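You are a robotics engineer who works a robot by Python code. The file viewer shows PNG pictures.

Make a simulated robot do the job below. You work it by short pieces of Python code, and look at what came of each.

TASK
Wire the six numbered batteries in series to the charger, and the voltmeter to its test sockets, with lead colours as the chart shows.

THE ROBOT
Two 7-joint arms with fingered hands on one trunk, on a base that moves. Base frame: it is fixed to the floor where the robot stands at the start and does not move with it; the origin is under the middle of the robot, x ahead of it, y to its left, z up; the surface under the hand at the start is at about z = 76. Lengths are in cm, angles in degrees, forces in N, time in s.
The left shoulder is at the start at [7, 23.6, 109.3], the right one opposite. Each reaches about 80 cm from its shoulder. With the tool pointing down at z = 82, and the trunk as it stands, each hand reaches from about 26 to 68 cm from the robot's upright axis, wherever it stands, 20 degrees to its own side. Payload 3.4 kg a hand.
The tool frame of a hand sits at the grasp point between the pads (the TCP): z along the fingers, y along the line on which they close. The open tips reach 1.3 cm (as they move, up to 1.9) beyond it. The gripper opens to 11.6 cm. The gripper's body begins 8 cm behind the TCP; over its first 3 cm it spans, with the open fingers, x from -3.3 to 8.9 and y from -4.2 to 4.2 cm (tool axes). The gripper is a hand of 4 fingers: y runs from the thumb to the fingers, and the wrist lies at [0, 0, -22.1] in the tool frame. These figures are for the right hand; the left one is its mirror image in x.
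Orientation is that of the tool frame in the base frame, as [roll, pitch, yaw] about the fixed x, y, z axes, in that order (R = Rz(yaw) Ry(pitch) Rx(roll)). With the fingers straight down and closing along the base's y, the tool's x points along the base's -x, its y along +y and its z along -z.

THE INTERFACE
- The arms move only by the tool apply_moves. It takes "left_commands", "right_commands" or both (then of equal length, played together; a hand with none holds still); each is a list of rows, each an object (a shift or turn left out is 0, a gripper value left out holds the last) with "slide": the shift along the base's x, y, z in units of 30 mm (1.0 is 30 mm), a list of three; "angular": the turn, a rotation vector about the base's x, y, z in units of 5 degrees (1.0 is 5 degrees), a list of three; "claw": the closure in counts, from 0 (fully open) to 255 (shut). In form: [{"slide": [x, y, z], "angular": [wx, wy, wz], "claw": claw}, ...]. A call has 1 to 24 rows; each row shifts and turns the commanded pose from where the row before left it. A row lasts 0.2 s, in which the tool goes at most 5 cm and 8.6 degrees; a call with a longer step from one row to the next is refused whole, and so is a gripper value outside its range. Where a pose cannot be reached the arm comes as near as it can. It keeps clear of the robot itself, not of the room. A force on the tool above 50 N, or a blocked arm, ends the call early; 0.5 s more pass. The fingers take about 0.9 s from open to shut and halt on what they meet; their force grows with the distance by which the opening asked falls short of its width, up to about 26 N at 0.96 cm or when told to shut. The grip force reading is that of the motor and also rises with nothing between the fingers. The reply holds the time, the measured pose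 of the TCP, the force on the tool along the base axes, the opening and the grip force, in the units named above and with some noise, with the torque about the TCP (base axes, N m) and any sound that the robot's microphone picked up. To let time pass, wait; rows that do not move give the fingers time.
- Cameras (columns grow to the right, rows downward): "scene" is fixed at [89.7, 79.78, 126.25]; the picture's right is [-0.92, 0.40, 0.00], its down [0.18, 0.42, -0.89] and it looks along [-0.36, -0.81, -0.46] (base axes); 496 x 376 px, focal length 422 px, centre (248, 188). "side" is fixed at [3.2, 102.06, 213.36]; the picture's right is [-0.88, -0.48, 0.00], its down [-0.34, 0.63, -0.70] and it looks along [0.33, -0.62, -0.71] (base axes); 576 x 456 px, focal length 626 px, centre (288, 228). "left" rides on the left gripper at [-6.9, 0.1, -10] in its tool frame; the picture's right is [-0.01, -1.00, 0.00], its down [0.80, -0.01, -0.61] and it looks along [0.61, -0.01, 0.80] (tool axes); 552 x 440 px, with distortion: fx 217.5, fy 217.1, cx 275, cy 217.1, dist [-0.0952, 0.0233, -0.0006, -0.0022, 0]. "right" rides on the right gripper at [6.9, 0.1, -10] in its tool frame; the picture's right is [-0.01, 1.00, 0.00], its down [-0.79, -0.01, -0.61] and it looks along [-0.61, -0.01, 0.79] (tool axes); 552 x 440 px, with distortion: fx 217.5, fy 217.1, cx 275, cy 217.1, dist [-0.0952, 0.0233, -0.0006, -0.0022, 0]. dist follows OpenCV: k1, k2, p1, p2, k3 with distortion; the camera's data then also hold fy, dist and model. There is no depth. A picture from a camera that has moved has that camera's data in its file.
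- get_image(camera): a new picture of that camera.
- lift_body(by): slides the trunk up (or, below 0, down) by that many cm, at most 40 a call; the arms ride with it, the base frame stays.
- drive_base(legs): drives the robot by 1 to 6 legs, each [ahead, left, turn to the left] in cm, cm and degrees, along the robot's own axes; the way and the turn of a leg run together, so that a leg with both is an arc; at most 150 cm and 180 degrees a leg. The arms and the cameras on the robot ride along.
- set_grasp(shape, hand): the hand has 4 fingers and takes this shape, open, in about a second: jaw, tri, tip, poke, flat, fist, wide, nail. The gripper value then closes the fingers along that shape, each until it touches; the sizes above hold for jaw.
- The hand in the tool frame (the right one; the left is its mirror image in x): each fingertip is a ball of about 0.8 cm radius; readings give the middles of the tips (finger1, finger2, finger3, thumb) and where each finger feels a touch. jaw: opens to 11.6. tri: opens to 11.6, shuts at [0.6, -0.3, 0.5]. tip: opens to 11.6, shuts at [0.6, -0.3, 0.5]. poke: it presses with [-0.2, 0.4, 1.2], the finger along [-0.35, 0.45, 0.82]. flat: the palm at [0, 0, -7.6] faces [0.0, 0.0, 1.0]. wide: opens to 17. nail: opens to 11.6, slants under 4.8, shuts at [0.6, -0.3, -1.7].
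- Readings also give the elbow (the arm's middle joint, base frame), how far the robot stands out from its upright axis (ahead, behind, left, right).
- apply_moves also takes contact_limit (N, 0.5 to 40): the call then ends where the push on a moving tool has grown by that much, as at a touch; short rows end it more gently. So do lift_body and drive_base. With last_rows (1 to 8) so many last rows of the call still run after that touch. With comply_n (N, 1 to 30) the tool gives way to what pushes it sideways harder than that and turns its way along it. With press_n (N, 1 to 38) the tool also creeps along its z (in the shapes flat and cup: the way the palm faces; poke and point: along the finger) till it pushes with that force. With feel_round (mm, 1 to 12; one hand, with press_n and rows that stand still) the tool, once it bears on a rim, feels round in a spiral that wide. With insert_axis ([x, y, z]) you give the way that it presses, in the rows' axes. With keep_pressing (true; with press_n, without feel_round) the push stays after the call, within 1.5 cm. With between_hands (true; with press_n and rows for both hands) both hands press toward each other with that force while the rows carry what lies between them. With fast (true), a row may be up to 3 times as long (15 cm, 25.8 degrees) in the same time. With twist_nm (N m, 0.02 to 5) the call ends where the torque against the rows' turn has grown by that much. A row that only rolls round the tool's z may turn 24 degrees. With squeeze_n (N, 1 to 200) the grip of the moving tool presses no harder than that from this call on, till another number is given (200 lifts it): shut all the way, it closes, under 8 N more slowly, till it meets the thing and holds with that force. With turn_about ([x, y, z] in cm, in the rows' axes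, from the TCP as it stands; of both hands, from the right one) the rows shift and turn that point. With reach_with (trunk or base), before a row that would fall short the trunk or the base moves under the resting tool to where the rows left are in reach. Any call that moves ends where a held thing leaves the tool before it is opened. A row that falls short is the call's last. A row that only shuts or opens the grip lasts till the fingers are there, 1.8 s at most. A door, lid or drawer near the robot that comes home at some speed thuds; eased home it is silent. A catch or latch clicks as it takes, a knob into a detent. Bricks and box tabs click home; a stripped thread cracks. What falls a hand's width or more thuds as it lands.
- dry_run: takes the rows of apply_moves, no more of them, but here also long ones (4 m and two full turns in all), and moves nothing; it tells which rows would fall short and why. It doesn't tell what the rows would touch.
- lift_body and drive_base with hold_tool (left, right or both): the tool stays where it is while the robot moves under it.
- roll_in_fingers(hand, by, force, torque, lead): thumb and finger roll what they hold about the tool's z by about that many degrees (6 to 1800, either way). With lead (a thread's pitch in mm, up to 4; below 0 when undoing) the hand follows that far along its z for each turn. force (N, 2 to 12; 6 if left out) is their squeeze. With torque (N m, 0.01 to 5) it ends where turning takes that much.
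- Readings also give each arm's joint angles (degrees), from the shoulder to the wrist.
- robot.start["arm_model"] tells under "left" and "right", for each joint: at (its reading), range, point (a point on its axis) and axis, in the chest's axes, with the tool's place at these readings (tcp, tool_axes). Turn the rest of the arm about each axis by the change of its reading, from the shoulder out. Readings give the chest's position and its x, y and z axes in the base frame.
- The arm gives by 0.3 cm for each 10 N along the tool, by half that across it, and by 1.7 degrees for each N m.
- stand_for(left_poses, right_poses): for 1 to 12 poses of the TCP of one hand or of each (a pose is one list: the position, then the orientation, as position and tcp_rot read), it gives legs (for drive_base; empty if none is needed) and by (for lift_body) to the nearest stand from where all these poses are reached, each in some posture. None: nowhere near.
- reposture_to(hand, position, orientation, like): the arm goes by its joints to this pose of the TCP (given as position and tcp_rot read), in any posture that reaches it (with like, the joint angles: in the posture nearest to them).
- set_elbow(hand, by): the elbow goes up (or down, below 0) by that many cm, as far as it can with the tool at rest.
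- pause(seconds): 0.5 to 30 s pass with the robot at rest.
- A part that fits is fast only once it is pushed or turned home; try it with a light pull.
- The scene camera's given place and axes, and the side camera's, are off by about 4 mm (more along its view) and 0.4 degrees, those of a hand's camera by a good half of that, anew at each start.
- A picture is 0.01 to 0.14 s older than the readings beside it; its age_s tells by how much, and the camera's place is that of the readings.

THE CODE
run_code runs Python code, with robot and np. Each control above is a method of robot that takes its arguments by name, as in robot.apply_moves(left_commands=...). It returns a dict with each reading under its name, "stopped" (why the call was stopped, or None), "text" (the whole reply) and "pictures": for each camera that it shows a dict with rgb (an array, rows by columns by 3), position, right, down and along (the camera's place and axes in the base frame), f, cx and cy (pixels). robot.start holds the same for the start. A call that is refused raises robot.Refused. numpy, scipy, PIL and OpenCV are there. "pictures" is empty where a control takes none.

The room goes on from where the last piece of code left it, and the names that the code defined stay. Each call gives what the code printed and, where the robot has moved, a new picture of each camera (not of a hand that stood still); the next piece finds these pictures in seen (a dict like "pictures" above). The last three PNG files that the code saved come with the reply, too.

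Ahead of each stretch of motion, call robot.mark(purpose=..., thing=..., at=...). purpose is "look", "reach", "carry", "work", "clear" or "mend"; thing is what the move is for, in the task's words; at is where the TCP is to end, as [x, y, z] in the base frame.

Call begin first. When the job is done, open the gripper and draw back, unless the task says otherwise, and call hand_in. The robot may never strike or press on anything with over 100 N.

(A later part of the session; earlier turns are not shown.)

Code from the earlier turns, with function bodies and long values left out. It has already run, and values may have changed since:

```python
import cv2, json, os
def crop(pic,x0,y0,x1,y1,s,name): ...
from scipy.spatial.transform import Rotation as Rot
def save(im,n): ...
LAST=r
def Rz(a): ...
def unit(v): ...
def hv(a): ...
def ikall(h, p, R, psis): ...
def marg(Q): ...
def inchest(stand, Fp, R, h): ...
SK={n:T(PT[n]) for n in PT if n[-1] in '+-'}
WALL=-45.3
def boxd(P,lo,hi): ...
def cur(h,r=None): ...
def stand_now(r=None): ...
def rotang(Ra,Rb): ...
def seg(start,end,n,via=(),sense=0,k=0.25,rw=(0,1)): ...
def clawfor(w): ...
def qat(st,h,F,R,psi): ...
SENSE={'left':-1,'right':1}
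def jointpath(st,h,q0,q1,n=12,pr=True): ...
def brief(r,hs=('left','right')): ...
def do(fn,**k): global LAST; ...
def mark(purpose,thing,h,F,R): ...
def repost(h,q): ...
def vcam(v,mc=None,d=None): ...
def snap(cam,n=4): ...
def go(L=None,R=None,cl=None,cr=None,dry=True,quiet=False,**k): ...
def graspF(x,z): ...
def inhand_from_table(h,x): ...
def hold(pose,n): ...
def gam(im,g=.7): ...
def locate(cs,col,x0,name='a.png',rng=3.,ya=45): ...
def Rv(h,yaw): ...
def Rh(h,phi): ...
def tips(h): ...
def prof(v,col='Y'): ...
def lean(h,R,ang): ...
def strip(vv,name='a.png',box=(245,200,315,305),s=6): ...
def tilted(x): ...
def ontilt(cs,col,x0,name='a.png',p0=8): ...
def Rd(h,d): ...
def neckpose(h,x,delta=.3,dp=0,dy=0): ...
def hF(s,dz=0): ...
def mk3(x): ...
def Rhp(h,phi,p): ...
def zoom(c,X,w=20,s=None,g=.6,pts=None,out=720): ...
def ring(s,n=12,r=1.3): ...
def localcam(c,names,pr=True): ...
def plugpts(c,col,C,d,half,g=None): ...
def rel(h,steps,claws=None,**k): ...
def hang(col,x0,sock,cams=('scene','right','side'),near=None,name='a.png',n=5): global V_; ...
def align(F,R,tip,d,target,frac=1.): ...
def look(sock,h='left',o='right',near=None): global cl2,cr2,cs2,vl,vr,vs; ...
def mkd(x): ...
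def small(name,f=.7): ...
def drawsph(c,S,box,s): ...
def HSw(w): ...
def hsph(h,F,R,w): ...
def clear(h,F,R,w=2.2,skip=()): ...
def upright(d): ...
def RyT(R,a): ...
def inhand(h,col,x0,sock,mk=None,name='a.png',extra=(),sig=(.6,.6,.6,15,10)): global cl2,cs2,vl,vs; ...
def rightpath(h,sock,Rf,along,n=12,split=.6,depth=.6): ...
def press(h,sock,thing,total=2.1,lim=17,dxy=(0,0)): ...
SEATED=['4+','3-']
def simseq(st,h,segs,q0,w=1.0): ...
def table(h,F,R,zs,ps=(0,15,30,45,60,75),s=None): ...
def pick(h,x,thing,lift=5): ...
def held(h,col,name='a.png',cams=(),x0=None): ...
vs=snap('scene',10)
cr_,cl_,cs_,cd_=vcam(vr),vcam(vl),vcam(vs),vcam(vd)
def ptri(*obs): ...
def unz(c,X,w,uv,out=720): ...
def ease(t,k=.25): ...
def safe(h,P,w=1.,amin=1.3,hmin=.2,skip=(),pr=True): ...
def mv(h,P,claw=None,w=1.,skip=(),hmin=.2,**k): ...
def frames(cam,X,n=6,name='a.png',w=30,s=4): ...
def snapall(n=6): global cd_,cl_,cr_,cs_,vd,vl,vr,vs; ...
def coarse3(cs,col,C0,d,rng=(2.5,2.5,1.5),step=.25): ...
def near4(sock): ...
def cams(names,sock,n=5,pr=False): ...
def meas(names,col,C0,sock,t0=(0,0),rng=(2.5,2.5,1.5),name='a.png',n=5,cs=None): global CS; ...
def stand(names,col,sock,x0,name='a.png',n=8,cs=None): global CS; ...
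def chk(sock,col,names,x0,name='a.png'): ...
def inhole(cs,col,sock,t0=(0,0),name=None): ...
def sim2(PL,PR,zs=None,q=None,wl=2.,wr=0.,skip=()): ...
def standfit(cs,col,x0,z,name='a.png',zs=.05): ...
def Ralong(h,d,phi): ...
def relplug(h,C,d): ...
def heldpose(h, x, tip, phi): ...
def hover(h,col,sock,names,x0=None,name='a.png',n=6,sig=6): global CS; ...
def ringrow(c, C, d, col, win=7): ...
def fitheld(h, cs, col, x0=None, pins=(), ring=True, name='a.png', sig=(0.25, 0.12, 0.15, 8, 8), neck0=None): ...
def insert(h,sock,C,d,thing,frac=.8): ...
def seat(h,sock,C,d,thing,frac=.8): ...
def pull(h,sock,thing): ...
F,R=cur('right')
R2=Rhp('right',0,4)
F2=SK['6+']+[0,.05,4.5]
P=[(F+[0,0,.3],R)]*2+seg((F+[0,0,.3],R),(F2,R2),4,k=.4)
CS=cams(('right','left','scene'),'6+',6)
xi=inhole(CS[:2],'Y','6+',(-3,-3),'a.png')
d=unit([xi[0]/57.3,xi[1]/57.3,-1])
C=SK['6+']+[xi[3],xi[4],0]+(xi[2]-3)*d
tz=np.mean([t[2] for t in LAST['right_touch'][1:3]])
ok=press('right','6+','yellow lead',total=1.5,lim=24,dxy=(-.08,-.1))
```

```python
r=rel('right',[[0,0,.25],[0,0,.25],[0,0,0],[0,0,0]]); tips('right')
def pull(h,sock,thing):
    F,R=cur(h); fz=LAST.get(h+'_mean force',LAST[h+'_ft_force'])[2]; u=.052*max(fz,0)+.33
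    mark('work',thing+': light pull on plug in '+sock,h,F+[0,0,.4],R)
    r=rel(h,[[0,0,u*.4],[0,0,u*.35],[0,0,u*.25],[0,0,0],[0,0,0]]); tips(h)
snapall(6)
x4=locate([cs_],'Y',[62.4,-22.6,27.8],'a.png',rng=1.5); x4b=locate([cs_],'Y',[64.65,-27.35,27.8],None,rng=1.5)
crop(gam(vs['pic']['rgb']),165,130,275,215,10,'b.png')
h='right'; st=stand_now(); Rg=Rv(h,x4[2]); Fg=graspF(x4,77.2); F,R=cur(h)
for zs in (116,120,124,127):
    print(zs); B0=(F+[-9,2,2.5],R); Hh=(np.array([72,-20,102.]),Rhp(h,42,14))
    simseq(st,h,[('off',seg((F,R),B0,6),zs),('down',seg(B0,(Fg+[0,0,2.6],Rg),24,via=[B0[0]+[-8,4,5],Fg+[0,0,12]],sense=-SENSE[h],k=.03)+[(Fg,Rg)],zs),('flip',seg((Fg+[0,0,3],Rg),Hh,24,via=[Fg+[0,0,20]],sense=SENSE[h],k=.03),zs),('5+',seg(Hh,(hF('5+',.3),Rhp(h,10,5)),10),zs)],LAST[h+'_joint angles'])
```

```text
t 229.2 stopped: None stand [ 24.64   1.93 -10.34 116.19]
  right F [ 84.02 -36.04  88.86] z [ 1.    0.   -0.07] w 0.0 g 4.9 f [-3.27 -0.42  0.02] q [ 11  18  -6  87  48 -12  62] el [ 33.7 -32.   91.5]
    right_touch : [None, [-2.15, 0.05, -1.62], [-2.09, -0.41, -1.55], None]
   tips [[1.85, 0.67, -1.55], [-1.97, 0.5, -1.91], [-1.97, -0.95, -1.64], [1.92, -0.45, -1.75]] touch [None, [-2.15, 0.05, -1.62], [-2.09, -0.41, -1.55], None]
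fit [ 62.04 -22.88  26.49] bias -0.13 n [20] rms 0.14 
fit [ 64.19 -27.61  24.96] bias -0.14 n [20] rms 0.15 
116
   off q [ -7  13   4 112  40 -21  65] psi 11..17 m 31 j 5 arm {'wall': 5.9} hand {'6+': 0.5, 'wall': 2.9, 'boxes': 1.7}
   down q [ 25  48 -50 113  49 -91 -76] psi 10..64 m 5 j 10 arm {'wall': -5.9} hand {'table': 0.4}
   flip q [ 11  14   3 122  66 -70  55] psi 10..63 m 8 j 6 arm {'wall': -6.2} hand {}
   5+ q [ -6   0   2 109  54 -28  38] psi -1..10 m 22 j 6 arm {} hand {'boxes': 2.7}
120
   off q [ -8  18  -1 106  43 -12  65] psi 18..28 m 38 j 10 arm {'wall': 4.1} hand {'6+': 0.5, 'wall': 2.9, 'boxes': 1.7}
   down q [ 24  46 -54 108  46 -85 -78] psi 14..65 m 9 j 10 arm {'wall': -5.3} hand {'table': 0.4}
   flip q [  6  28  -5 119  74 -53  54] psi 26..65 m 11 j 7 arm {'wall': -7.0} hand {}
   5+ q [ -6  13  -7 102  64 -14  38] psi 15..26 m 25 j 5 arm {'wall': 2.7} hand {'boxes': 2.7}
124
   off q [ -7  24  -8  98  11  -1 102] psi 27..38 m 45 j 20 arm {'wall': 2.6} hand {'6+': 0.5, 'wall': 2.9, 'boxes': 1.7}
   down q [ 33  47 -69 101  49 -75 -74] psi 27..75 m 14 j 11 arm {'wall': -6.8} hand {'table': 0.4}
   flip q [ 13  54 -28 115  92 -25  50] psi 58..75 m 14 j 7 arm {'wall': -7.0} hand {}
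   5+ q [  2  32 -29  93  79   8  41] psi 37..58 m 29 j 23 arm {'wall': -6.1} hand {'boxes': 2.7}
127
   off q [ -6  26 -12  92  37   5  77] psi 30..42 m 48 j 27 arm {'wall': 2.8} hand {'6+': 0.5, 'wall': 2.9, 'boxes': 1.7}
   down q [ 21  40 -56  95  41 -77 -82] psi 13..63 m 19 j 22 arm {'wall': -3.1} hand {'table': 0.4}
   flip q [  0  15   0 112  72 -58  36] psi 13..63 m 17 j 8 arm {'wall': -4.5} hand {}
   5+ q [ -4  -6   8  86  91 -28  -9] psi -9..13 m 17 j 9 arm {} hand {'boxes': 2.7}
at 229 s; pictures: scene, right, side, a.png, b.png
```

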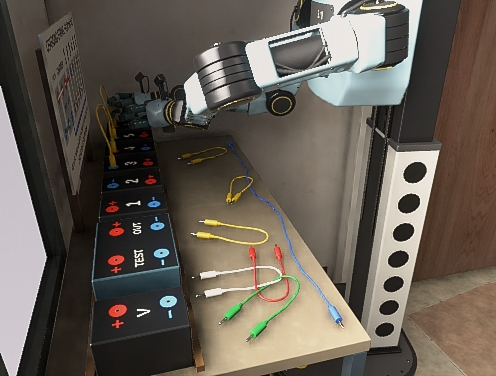

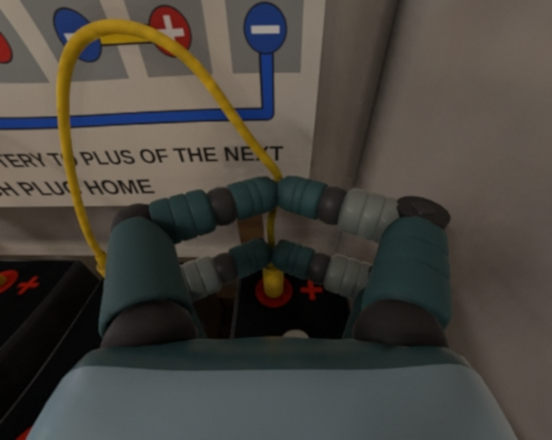

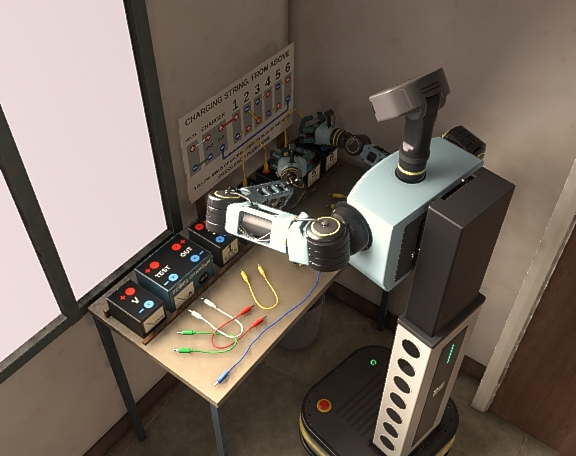

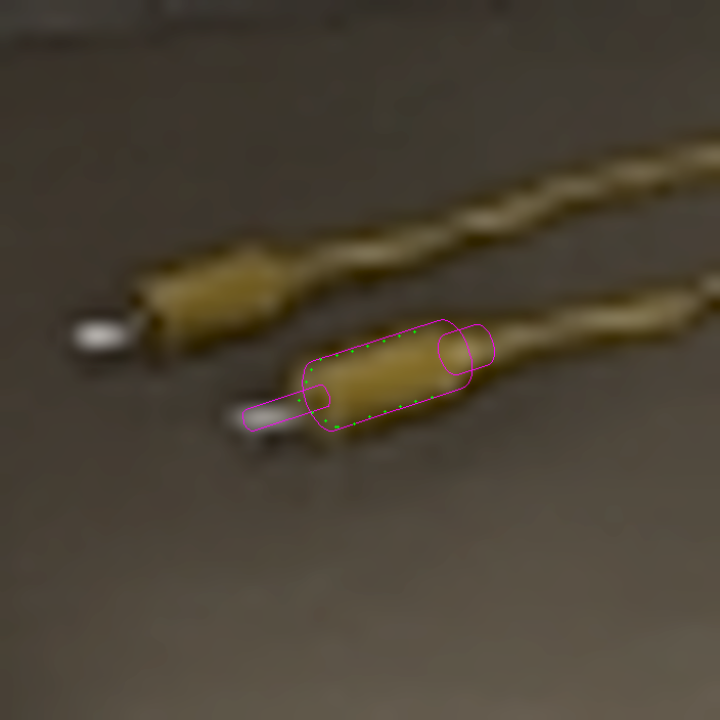

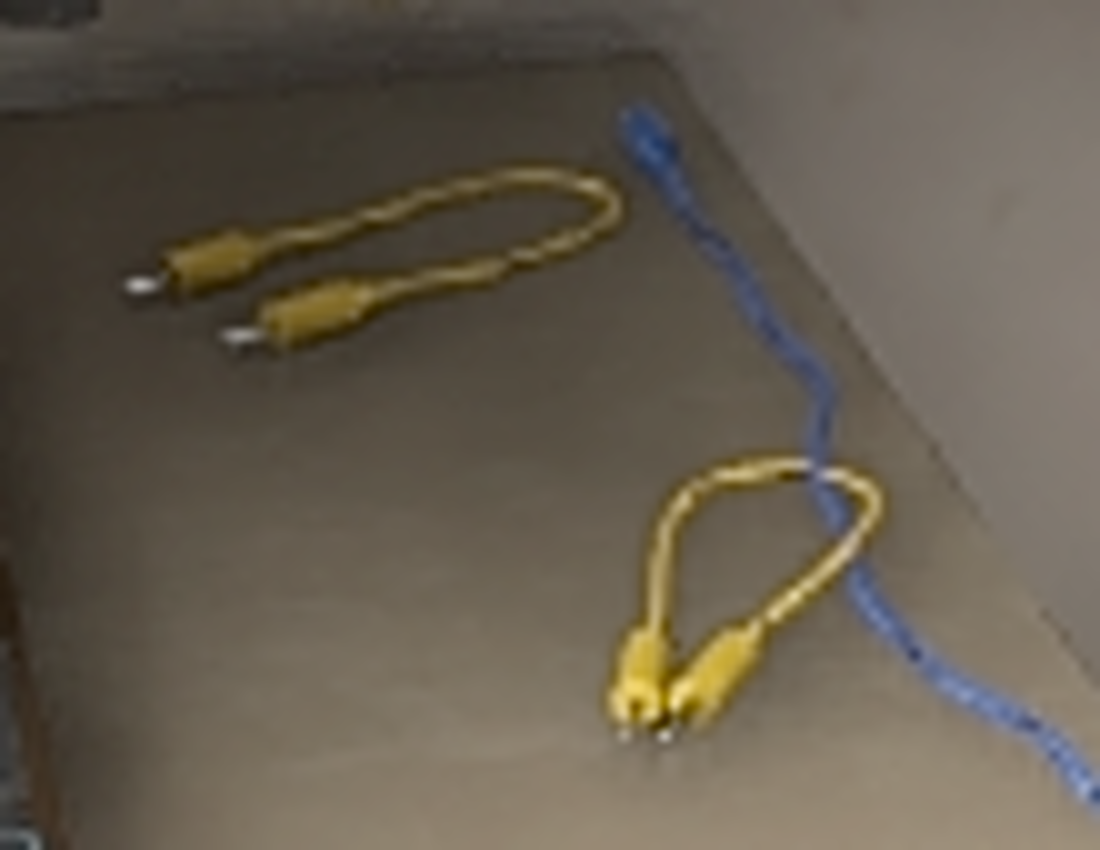

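```python
def pcost(stand,h,Fp,R,ps=np.arange(-25,125,10.)):
    o=ikall(h,*inchest(stand,np.array(Fp,float),R,h),ps)
    if o is None: return -50
    Q,el,W,S=o; m=marg(Q).max(1); m=np.minimum(m,Q[:,0,3]-25)
    Rc=Rz(stand[2]); c=np.array([stand[0],stand[1],stand[3]])
    t=np.linspace(0,1,5)[None,:,None]; fa=el[:,None]*(1-t)+W*t; ua=S*(1-t[:,2:])+el[:,None]*t[:,2:]
    pts=np.concatenate([fa,ua],1); rad=np.array([7,6,5.5,5,5,6,6.5,7])
    ch=(boxd(pts,[-10,-16,-17],[16,16,9])-rad)[:,:5].min(1); pw=pts@Rc.T+c
    wall=(pw[...,1]-WALL-rad)[:,[0,1,2,3,5,6]].min(1); tab=(boxd(pw,[46.9,-44,0],[98,51,76])-rad)[:,:4].min(1)
    return np.minimum(m,np.minimum(np.minimum(wall*4,tab*6),ch*5)).max()
def sk(h,s,phi): return (h,hF(s,.3),Rhp(h,phi,4))
TASK={'45':[('right',graspF(x4,77),Rv('right',26.5)),sk('left','4-',-50),sk('right','5+',10)],
      '23':[sk('left','2-',-20),sk('right','3+',25)],'12':[sk('left','1-',-25),sk('right','2+',40)],
      'red':[sk('left','O+',-10),sk('right','1+',45),('left',[58.8,27.8,77],Rv('left',-97))],
      'white':[sk('left','V+',-5),sk('right','T+',50),('left',[66.3,35,77],Rv('left',1.5))],
      'green':[sk('left','V-',-5),sk('right','T-',50),('left',[64.5,39.3,77],Rv('left',37))],
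      'blue':[sk('left','O-',-10),sk('right','6-',0),('right',[49.6,-31.7,77],Rv('right',-88))]}
for s in ((24.7,2,-10),(24.7,7,-10),(27,8,-5),(27,10,0),(27,12,10),(24,18,5),(24,22,0),(24,20,12),(22,26,5)):
    print(s,{k:max((int(min(pcost([*s,z],*p) for p in v)),z) for z in (114,120,126,132)) for k,v in TASK.items()})
```

```text
(24.7, 2, -10) {'45': (26, 132), '23': (36, 132), '12': (35, 126), 'red': (13, 114), 'white': (-50, 132), 'green': (-50, 132), 'blue': (26, 132)}
(24.7, 7, -10) {'45': (28, 126), '23': (43, 126), '12': (43, 126), 'red': (21, 120), 'white': (-50, 132), 'green': (-1, 114), 'blue': (29, 132)}
(27, 8, -5) {'45': (19, 126), '23': (43, 126), '12': (46, 132), 'red': (27, 126), 'white': (1, 114), 'green': (11, 114), 'blue': (30, 132)}
(27, 10, 0) {'45': (17, 114), '23': (33, 126), '12': (51, 132), 'red': (35, 126), 'white': (16, 114), 'green': (22, 114), 'blue': (32, 132)}
(27, 12, 10) {'45': (0, 114), '23': (21, 120), '12': (43, 126), 'red': (44, 126), 'white': (32, 120), 'green': (36, 120), 'blue': (28, 132)}
(24, 18, 5) {'45': (-50, 132), '23': (16, 114), '12': (39, 126), 'red': (42, 126), 'white': (36, 114), 'green': (40, 120), 'blue': (32, 126)}
(24, 22, 0) {'45': (-50, 132), '23': (14, 114), '12': (37, 126), 'red': (38, 126), 'white': (36, 114), 'green': (36, 126), 'blue': (37, 120)}
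(24, 20, 12) {'45': (-50, 132), '23': (0, 114), '12': (31, 120), 'red': (33, 120), 'white': (43, 120), 'green': (47, 126), 'blue': (33, 120)}
(22, 26, 5) {'45': (-50, 132), '23': (-50, 132), '12': (26, 120), 'red': (31, 120), 'white': (43, 120), 'green': (46, 126), 'blue': (27, 120)}
at 229 s; pictures: none, as the robot has not moved
```

```python
FR,RR=cur('right'); FL,RL=cur('left')
PR=hold((FR,RR),2)+seg((FR,RR),(FR+[-9,1.5,1.5],Rhp('right',0,12)),7,via=[FR+[-4,0,.3]],k=.4)
PL=seg((FL,RL),(np.array([70,-7,90.5]),Rhp('left',-50,6)),9,via=[FL+[-5,4,0]],k=.4)
q=sim2(PL,PR,wr=2.); assert sim2.worst>.2
mark('clear','yellow lead: let go of plug in 6+','right',*PR[-1])
go(L=PL,R=PR,cr=clawfor(2.2),cl=clawfor(2.2))
mark('reach','yellow lead for 4-/5+','right',Fg+[0,0,3],Rg)
r=do('lift_body',by=11); brief(r)
st=stand_now()
for psi in (10,20):
    q1=qat(st,'right',Fg+[0,0,3.2],Rg,psi); print(psi,np.round(q1)); sp=jointpath(st,'right',LAST['right_joint angles'],q1,10)
```

```text
left [  77   38 -121  119  -44  -53 -150] psi 110 m 19 j 4 arm {} hand {}
   right [ -5  11   6 113  33 -33  69] psi 8 m 31 j 6 arm {'wall': 5.7} hand {'boxes': 1.5, 'wall': 2.3, '6+': 0.6}
   between 12.0 (row 0)
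t 232.3 stopped: None stand [ 24.59   2.07 -10.34 116.27]
  left F [69.93 -6.78 90.34] z [ 0.64 -0.76 -0.11] w 2.17 g 0.1 f [-0.38 -0.16  0.6 ] q [  77   38 -121  119  -44  -54 -151] el [ 60.3  35.  109.4]
  right F [ 75.1  -34.41  90.24] z [ 0.98 -0.   -0.2 ] w 2.21 g 0.1 f [-0.14 -0.42  0.1 ] q [ -5  10   6 113  34 -32  69] el [ 26.5 -27.5  89.5]
t 234.1 stopped: None stand [ 24.58   2.02 -10.34 127.18]
  left F [ 69.8   -6.83 101.38] z [ 0.64 -0.76 -0.11] w 2.17 g 0.1 f [ 0.13 -0.18  0.4 ] q [  77   38 -121  119  -44  -54 -150] el [ 60.   34.7 120.6]
  right F [ 75.16 -34.35 101.32] z [ 0.98 -0.   -0.2 ] w 2.21 g 0.0 f [-0.92 -0.64  0.1 ] q [ -5  11   6 113  33 -32  69] el [ 26.5 -27.7 100.3]
10 [  -3.    6.  -10.  101.    6.  -97. -115.]
   [ 75 -34 102] el [ 26 -28 100] wall 4.5
   [ 74 -33  98] el [ 27 -27 100] wall 5.7
   [ 74 -32  95] el [ 27 -27 100] wall 7.6
   [ 73 -32  93] el [ 27 -27 100] boxes 6.2
   [ 72 -30  90] el [ 27 -27 100] boxes 4.7
   [ 70 -29  88] el [ 27 -26 100] boxes 4.0
   [ 69 -28  86] el [ 27 -26 100] boxes 3.7
   [ 67 -27  85] el [ 27 -26 100] boxes 4.6
   [ 65 -26  83] el [ 28 -26 100] table 4.9
   [ 63 -25  81] el [ 28 -25 100] table 4.1
   [ 60 -24  80] el [ 28 -25 100] table 3.5
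20 [  -1.   14.  -17.  101.   13.  -96. -108.]
   [ 75 -34 102] el [ 26 -28 100] wall 4.5
   [ 74 -33  98] el [ 27 -28 100] wall 6.1
   [ 74 -32  96] el [ 27 -28 100] wall 8.0
   [ 73 -31  93] el [ 27 -28 100] boxes 6.4
   [ 72 -29  91] el [ 27 -28 100] boxes 4.9
   [ 71 -28  89] el [ 27 -28 100] boxes 4.2
   [ 69 -27  87] el [ 27 -28 100] boxes 3.7
   [ 67 -26  85] el [ 28 -28 100] boxes 4.6
   [ 65 -25  83] el [ 28 -28 100] table 5.2
   [ 63 -24  82] el [ 28 -28 100] table 4.2
   [ 60 -24  80] el [ 28 -29 100] table 3.5
at 234 s; pictures: scene, right, left, side
```

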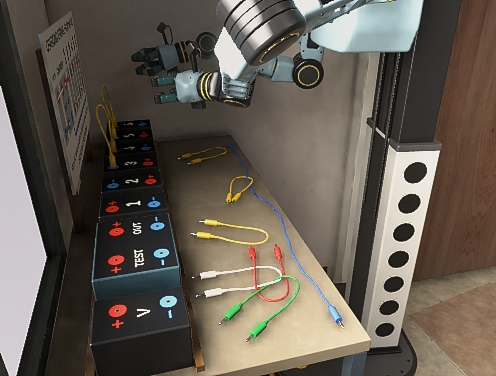

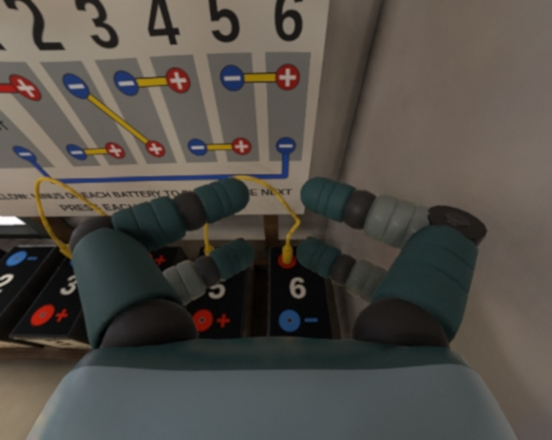

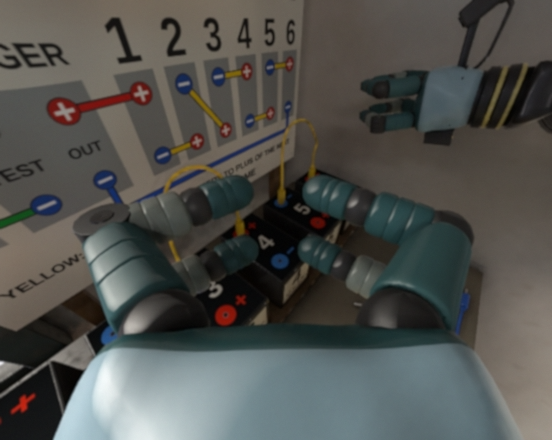

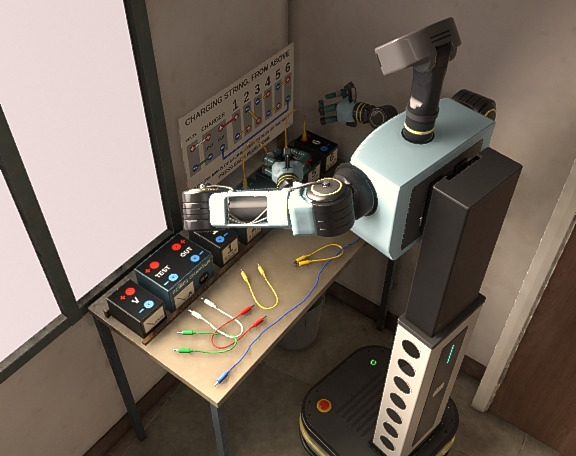

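```python
q1=qat(st,'right',Fg+[0,0,3.2],Rg,20)
r=repost('right',q1); brief(r,['right'])
vr=snap('right',6); cr_=vcam(vr)
x4=locate([cr_],'Y',x4,'a.png',rng=.8); print(graspF(x4,77.2),cur('right')[0])
```

```text
t 237.0 stopped: None stand [ 24.8    2.01 -10.34 127.36]
  right F [ 60.05 -23.83  80.46] z [ 0.  0. -1.] w 2.21 g 0.0 f [ 0.49  0.07 -0.2 ] q [  -1   17  -19  102   16  -95 -106] el [ 28.2 -29.9 100.7]
fit [ 62.1  -22.69  28.46] bias -0.48 n [88] rms 0.13 
[ 60.16 -23.74  77.2 ] [ 60.05 -23.83  80.46]
at 237 s; pictures: scene, right, side, a.png
```

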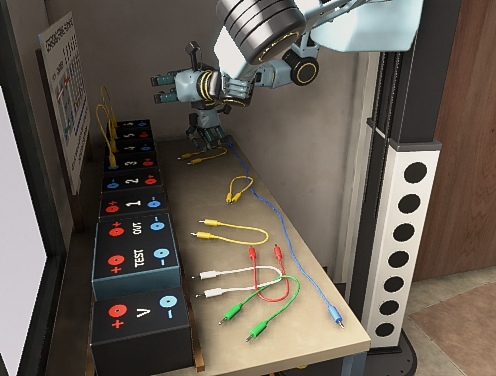

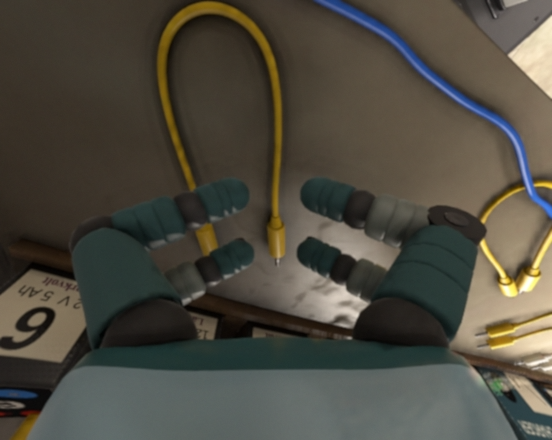

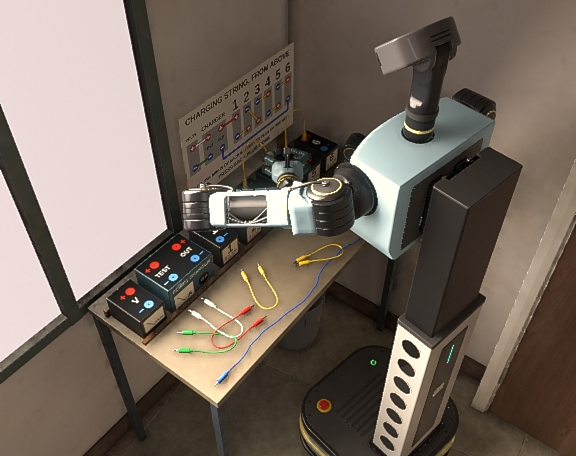

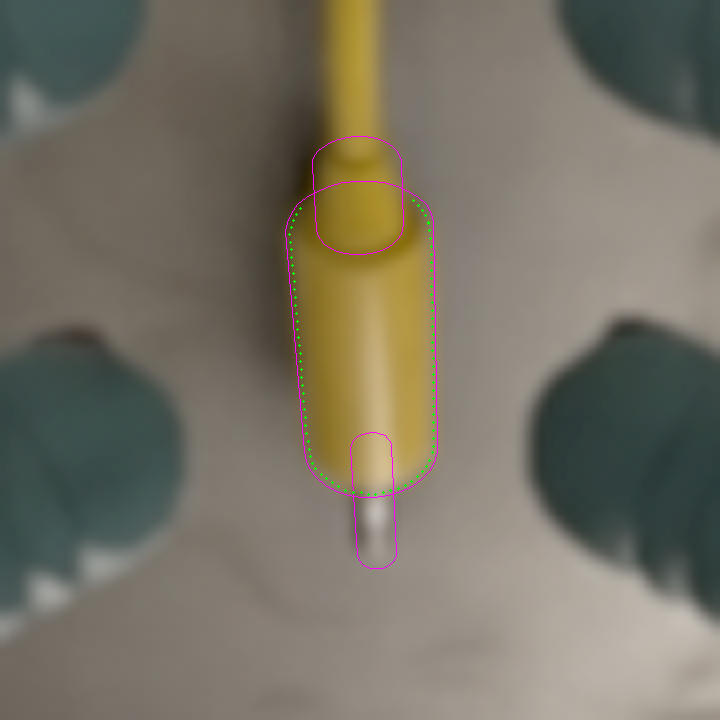

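```python
def pick(h,x,thing,sq=4):
    Rg=Rv(h,x[2]); Fg=graspF(x,77.08)
    mark('reach',thing,h,Fg,Rg)
    P=seg(cur(h),(Fg,Rg),max(4,int(np.linalg.norm(cur(h)[0]-Fg)/.9)),via=[Fg+[0,0,1.5]],k=.4)
    go(**{h[0].upper():P},quiet=True)
    r=do('apply_moves',**{h+'_commands':[{},{},{},{'claw':255},{'claw':255},{},{}]},press_n=4.5,squeeze_n=200); brief(r,[h]); tips(h)
    F,R=cur(h); mark('carry',thing,h,F+[0,0,3],R)
    rel(h,[[0,0,.5],[0,0,.7],[0,0,.9],[0,0,.9]],squeeze_n=sq); tips(h)
pick('right',x4,'yellow lead for 4-/5+')
vr=snap('right',4); crop(gam(vr['pic']['rgb']),160,90,390,320,4,'a.png')
```

```text
t 240.3 stopped: None stand [ 24.58   2.05 -10.34 127.34]
  right F [ 60.31 -23.85  77.18] z [ 0.   -0.01 -1.  ] w 0.01 g 22.6 f [ 0.07 -0.21  4.06] q [   0   16  -20   95   15  -89 -108] el [ 28.4 -29.1 100.7]
    right_touch : [None, [-2.03, 0.3, -1.45], [-2.01, -0.3, -1.54], None]
   tips [[1.88, 0.86, -1.61], [-1.86, 0.84, -1.69], [-1.89, -0.86, -1.79], [1.96, -0.5, -1.65]] touch [None, [-2.03, 0.3, -1.45], [-2.01, -0.3, -1.54], None]
t 241.6 stopped: None stand [ 24.72   2.02 -10.34 127.35]
  right F [ 60.25 -23.91  79.72] z [ 0. -0. -1.] w 0.01 g 2.9 f [-0.59 -0.09  0.1 ] q [   0   17  -20  100   16  -94 -107] el [ 28.4 -30.1 100.9]
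   tips [[1.94, 0.68, -1.71], [-1.96, 0.57, -1.93], [-1.94, -0.6, -1.77], [1.91, -0.56, -1.68]] touch None
at 242 s; pictures: scene, right, side, a.png
```

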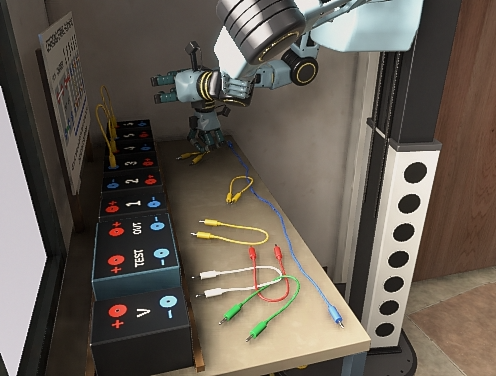

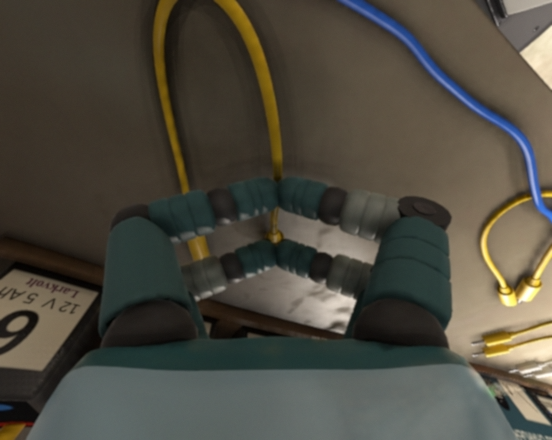

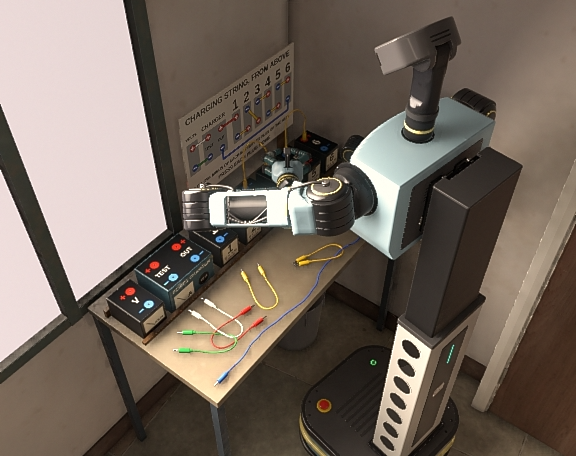

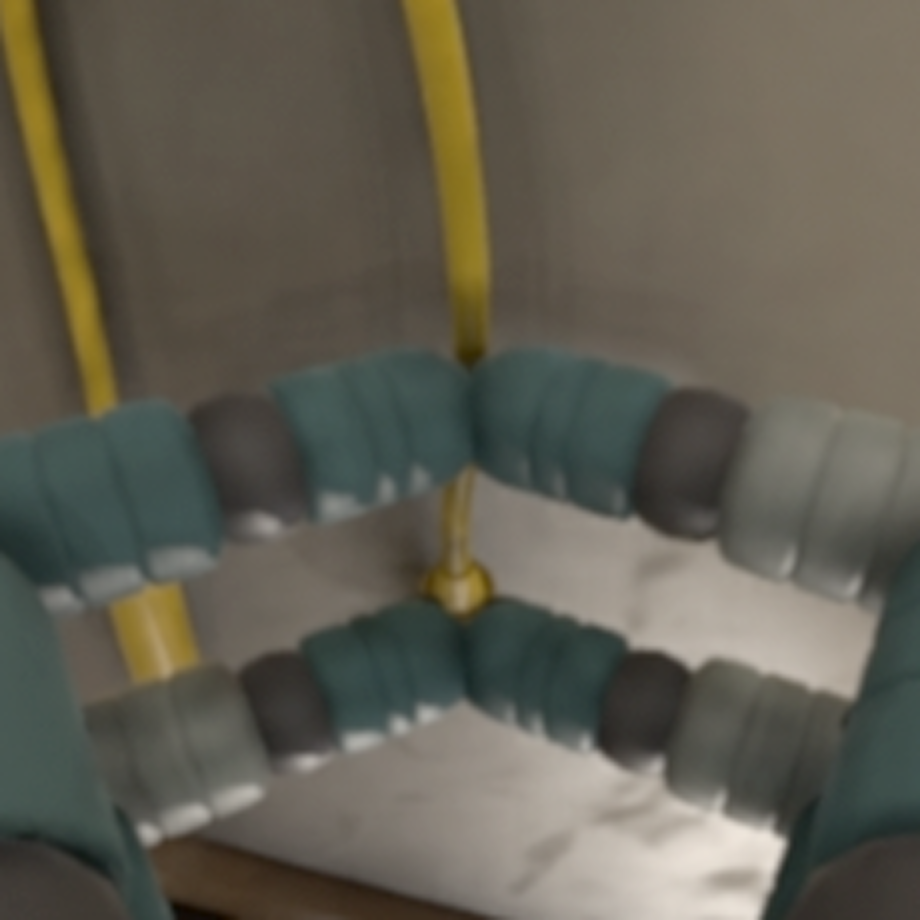

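```python
FR,RR=cur('right'); FL,RL=cur('left'); Hh=(np.array([67,-19.5,103.]),Rhp('right',40,14))
PR=seg((FR,RR),Hh,24,via=[FR+[0,0,20]],sense=SENSE['right'],k=.06)
print(max(rotang(a[1],b[1]) for a,b in zip([(FR,RR)]+PR[:-1],PR)))
PL=seg((FL,RL),(np.array([70,-5,91.]),Rhp('left',-50,5)),14,k=.4)
sim2(PL,PR); assert sim2.worst>.5
mark('carry','yellow lead for 4-/5+','right',*Hh)
go(L=PL,R=PR,squeeze_n=200); tips('right')
snapall(1); F,R=cur('right')
save(np.hstack([zoom(cr_,F+[0,0,0],120,g=.7)[0],zoom(cs_,F+[2,3,-6],45,g=.6)[0]]),'b.png')
```

```text
8.20143164624346
   left [  62   34 -122  100  -65  -54 -136] psi 110 m 22 j 2 arm {} hand {}
   right [ -6 -17  18 124  56 -83  25] psi -22 m 5 j 8 arm {} hand {}
   between 9.4 (row 9)
t 247.0 stopped: None stand [ 24.71   2.05 -10.34 127.37]
  left F [70.06 -5.09 91.03] z [ 0.64 -0.76 -0.09] w 2.17 g 0.1 f [-0.56 -0.28  0.4 ] q [  64   33 -124  100  -63  -56 -136] el [ 58.7  32.9 115.3]
  right F [ 66.93 -19.31 103.12] z [ 0.75  0.62 -0.25] w 0.01 g 26.4 f [0.58 0.89 0.  ] q [ -9  -9  13 125  60 -76  30] el [ 26.1 -18.3 100.4]
   tips [[1.94, 0.68, -1.71], [-1.86, 0.41, -2.0], [-1.94, -0.48, -1.91], [1.92, -0.39, -1.74]] touch None
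at 247 s; pictures: scene, right, left, side, b.png
```

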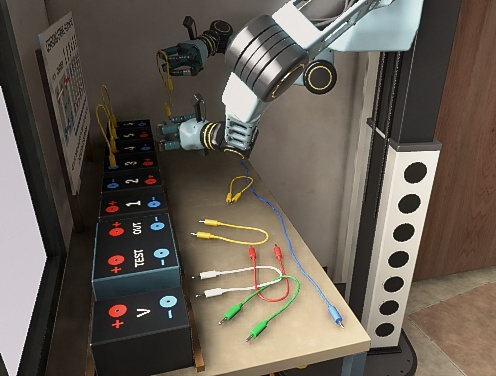

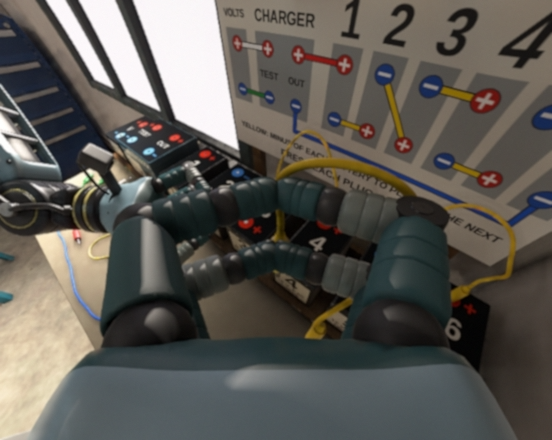

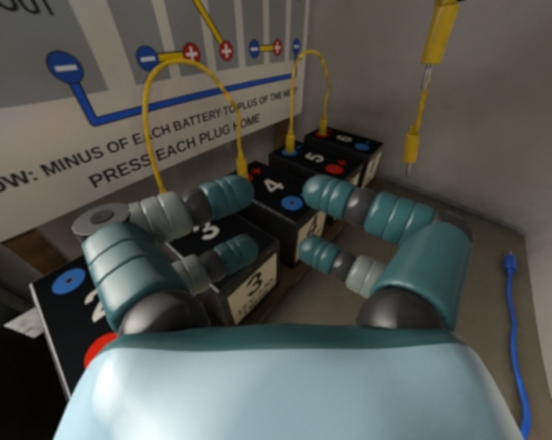

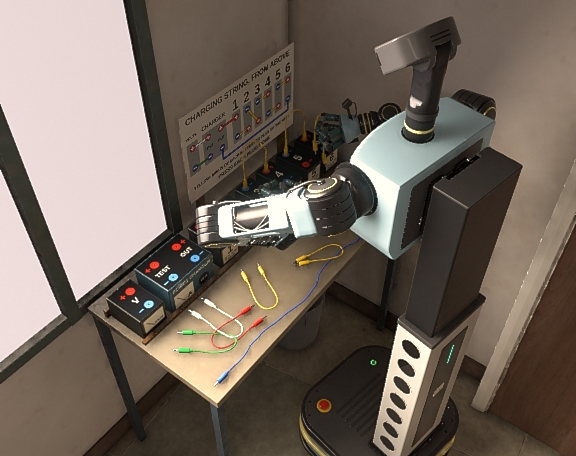

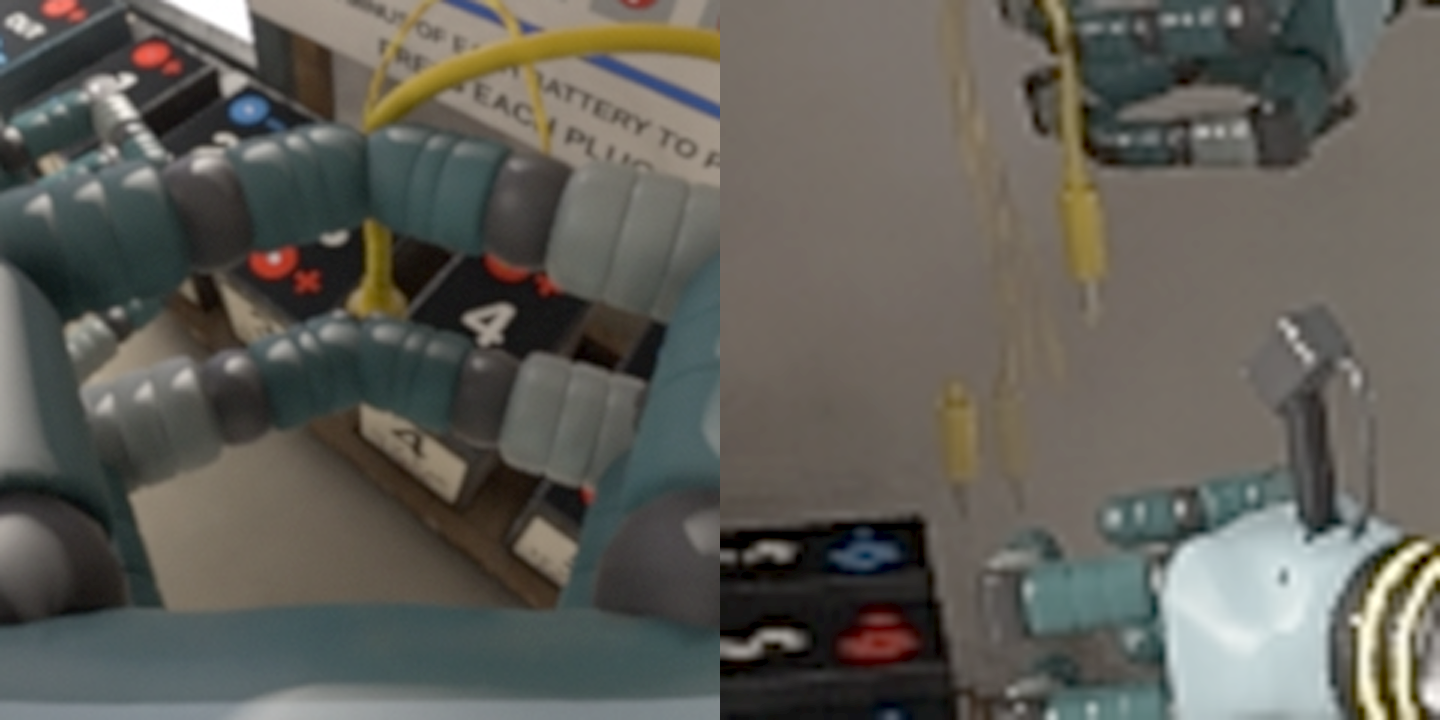

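```python
def Rhr(h,phi,pit,roll): return Rot.from_rotvec(np.radians(-roll)*hv(phi)).as_matrix()@Rhp(h,phi,pit)   # roll>0: top leans to the hand's left
FR,RR=cur('right'); T1=(np.array([70.5,-20.5,104.]),Rhr('right',42,24,18))
PR=seg((FR,RR),T1,10,k=.4); PR+=[PR[-1]]*8
sim2([cur('left')],PR); assert sim2.worst>.5
mark('carry','yellow lead: free plug over battery 4','right',*T1)
go(R=PR); tips('right')
snapall(1); F,R=cur('right')
save(np.hstack([zoom(cr_,F+[0,0,0],120,g=.7)[0],zoom(cs_,F+[2,3,-6],45,g=.6)[0]]),'b.png')
```

```text
left [  64   33 -124  100  -64  -55 -135] psi 112 m 22 j 0 arm {} hand {}
   right [ -2  -5   7 124  46 -75  25] psi -7 m 13 j 2 arm {} hand {}
   between 11.3 (row 1)
t 251.0 stopped: None stand [ 24.72   2.04 -10.34 127.37]
  right F [ 70.63 -20.56 103.99] z [ 0.76  0.52 -0.38] w 0.01 g 26.4 f [-0.13 -0.21 -0.16] q [ -2  -3   7 124  47 -74  25] el [ 29.1 -21.6  99.9]
   tips [[1.94, 0.68, -1.71], [-1.86, 0.41, -2.0], [-1.94, -0.48, -1.91], [1.92, -0.39, -1.74]] touch None
at 251 s; pictures: scene, right, side, b.png
```

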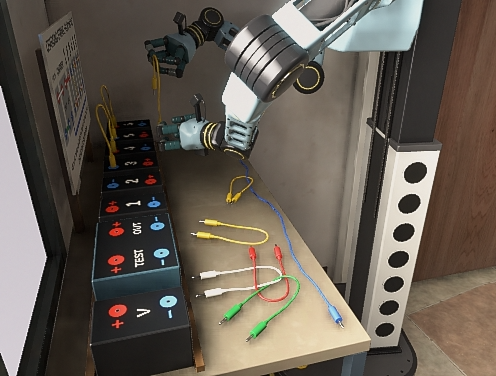

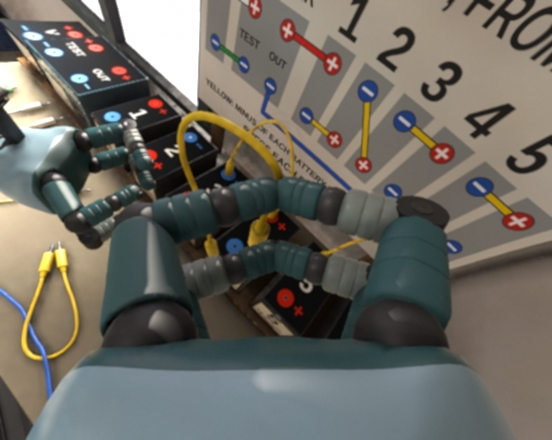

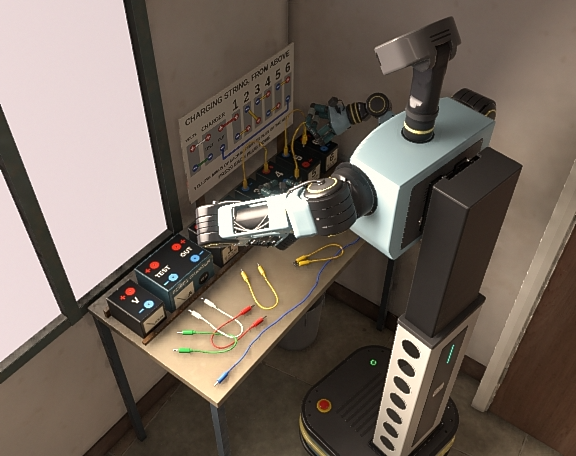

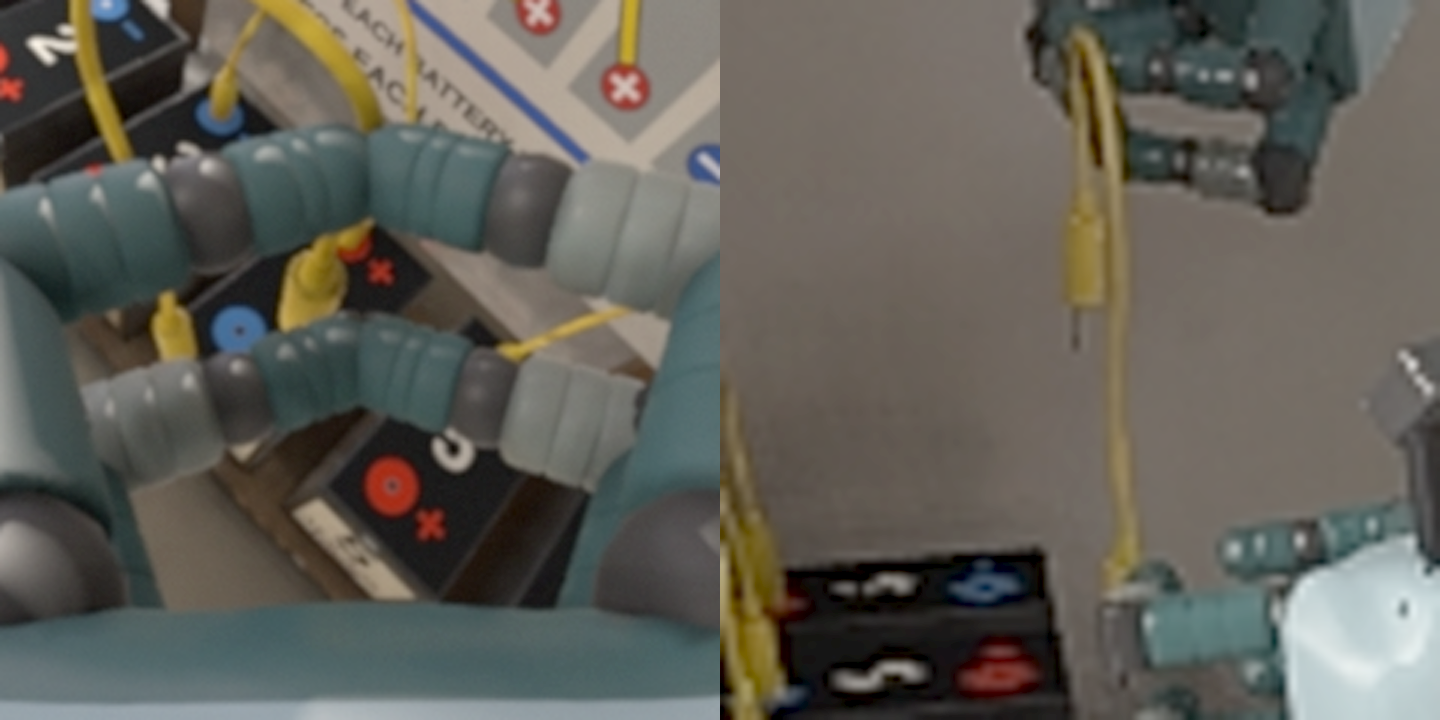

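```python
save(cv2.resize(gam(cl_['rgb'][0:300,200:552]),None,fx=3,fy=3),'b.png')
xf=meas(('left','right','scene'),'Y',F+[.5,6,-14],'4-',(0,-8),rng=(3,3.5,2),n=1)
C,d=mk3(xf); tp=C+3*d; print(tp,tp-F)
```

```text
fit [ 71.7  -14.93  91.22   6.22  -1.83] bias -0.04 n [45, 40, 3] rms 0.26 
score 2.10 tip rel 4- [-4.17  0.47  3.21] d [ 0.11 -0.03 -0.99]
[ 72.03 -15.02  88.24] [  1.4    5.54 -15.75]
at 252 s; pictures: b.png, a.png
```

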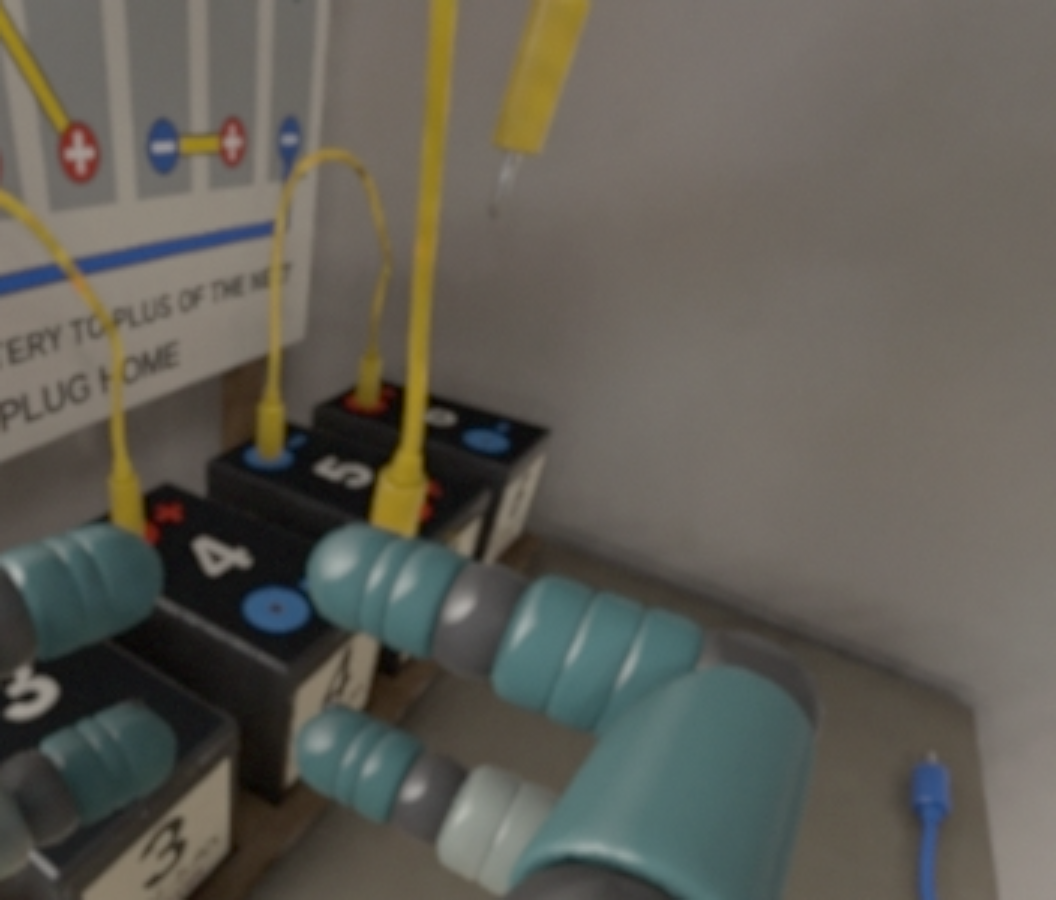

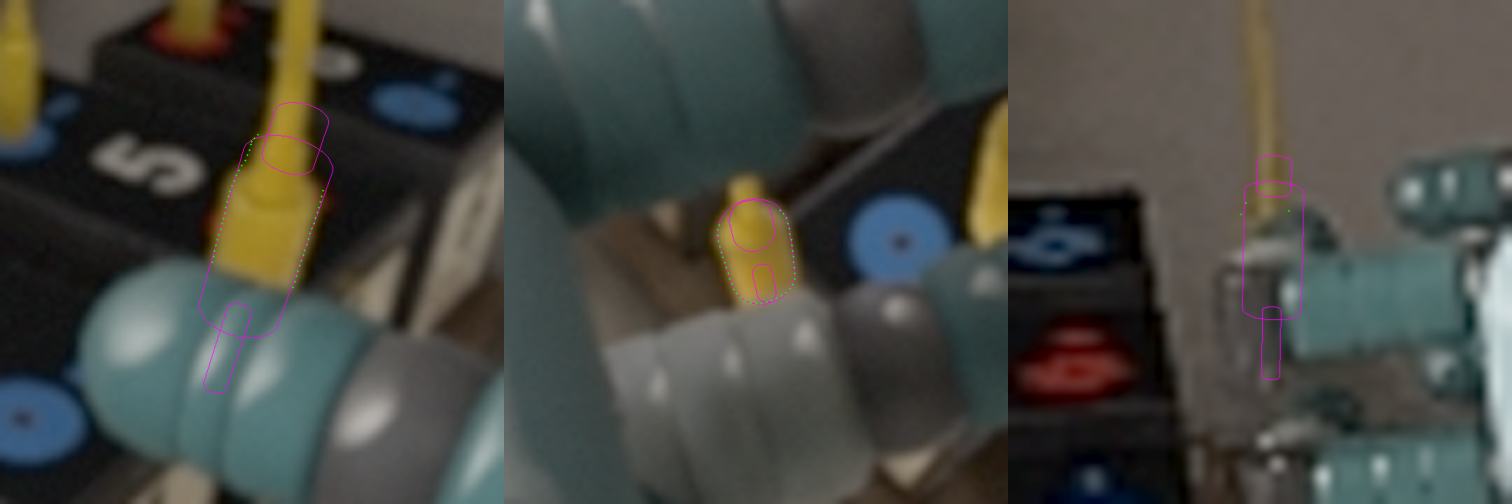

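```python
FR,RR=cur('right'); FL,RL=cur('left'); FR2=np.array([75.7,-21.6,100.9]); RL2=Rhp('left',-50,4)
PR=seg((FR,RR),(FR2+[0,0,1.3],RR),11,k=.5); PR+=seg(PR[-1],(FR2,RR),5,k=.4)
PL=hold((FL,RL),5)+seg((FL,RL),(np.array([77,-16,90.3])-5.5*RL2[:,2],RL2),11,k=.4)
sim2(PL,PR); assert sim2.worst>.5
mark('reach','yellow lead: free plug, with the left hand','left',*PL[-1])
go(L=PL,R=PR)
xf=meas(('left','right','scene'),'Y',[77,-16,88],'4-',(0,-8),rng=(3,3,.25),n=4)
```

```text
left [  63   20 -120   85  -59  -52 -133] psi 112 m 22 j 2 arm {} hand {}
   right [  6  -3   7 108  48 -69  19] psi -6 m 19 j 2 arm {} hand {}
   between 6.3 (row 15)
t 255.3 stopped: None stand [ 24.69   2.03 -10.34 127.22]
  left F [ 73.45 -11.94  90.49] z [ 0.64 -0.77 -0.07] w 2.17 g 0.0 f [-1.02  0.05  0.3 ] q [  63   20 -120   86  -59  -52 -133] el [ 59.5  26.9 113.7]
  right F [ 75.64 -21.58 100.91] z [ 0.76  0.52 -0.38] w 0.01 g 26.3 f [ 0.37  0.26 -0.3 ] q [  6  -2   6 110  48 -69  20] el [ 32.7 -22.7 100.6]
fit [ 74.9  -16.11  87.9    3.82  -9.63] bias 0.04 n [52, 10, 0] rms 0.09 
score 1.75 tip rel 4- [-1.1  -1.12 -0.08] d [ 0.07 -0.17 -0.98]
at 255 s; pictures: scene, right, left, side, a.png
```

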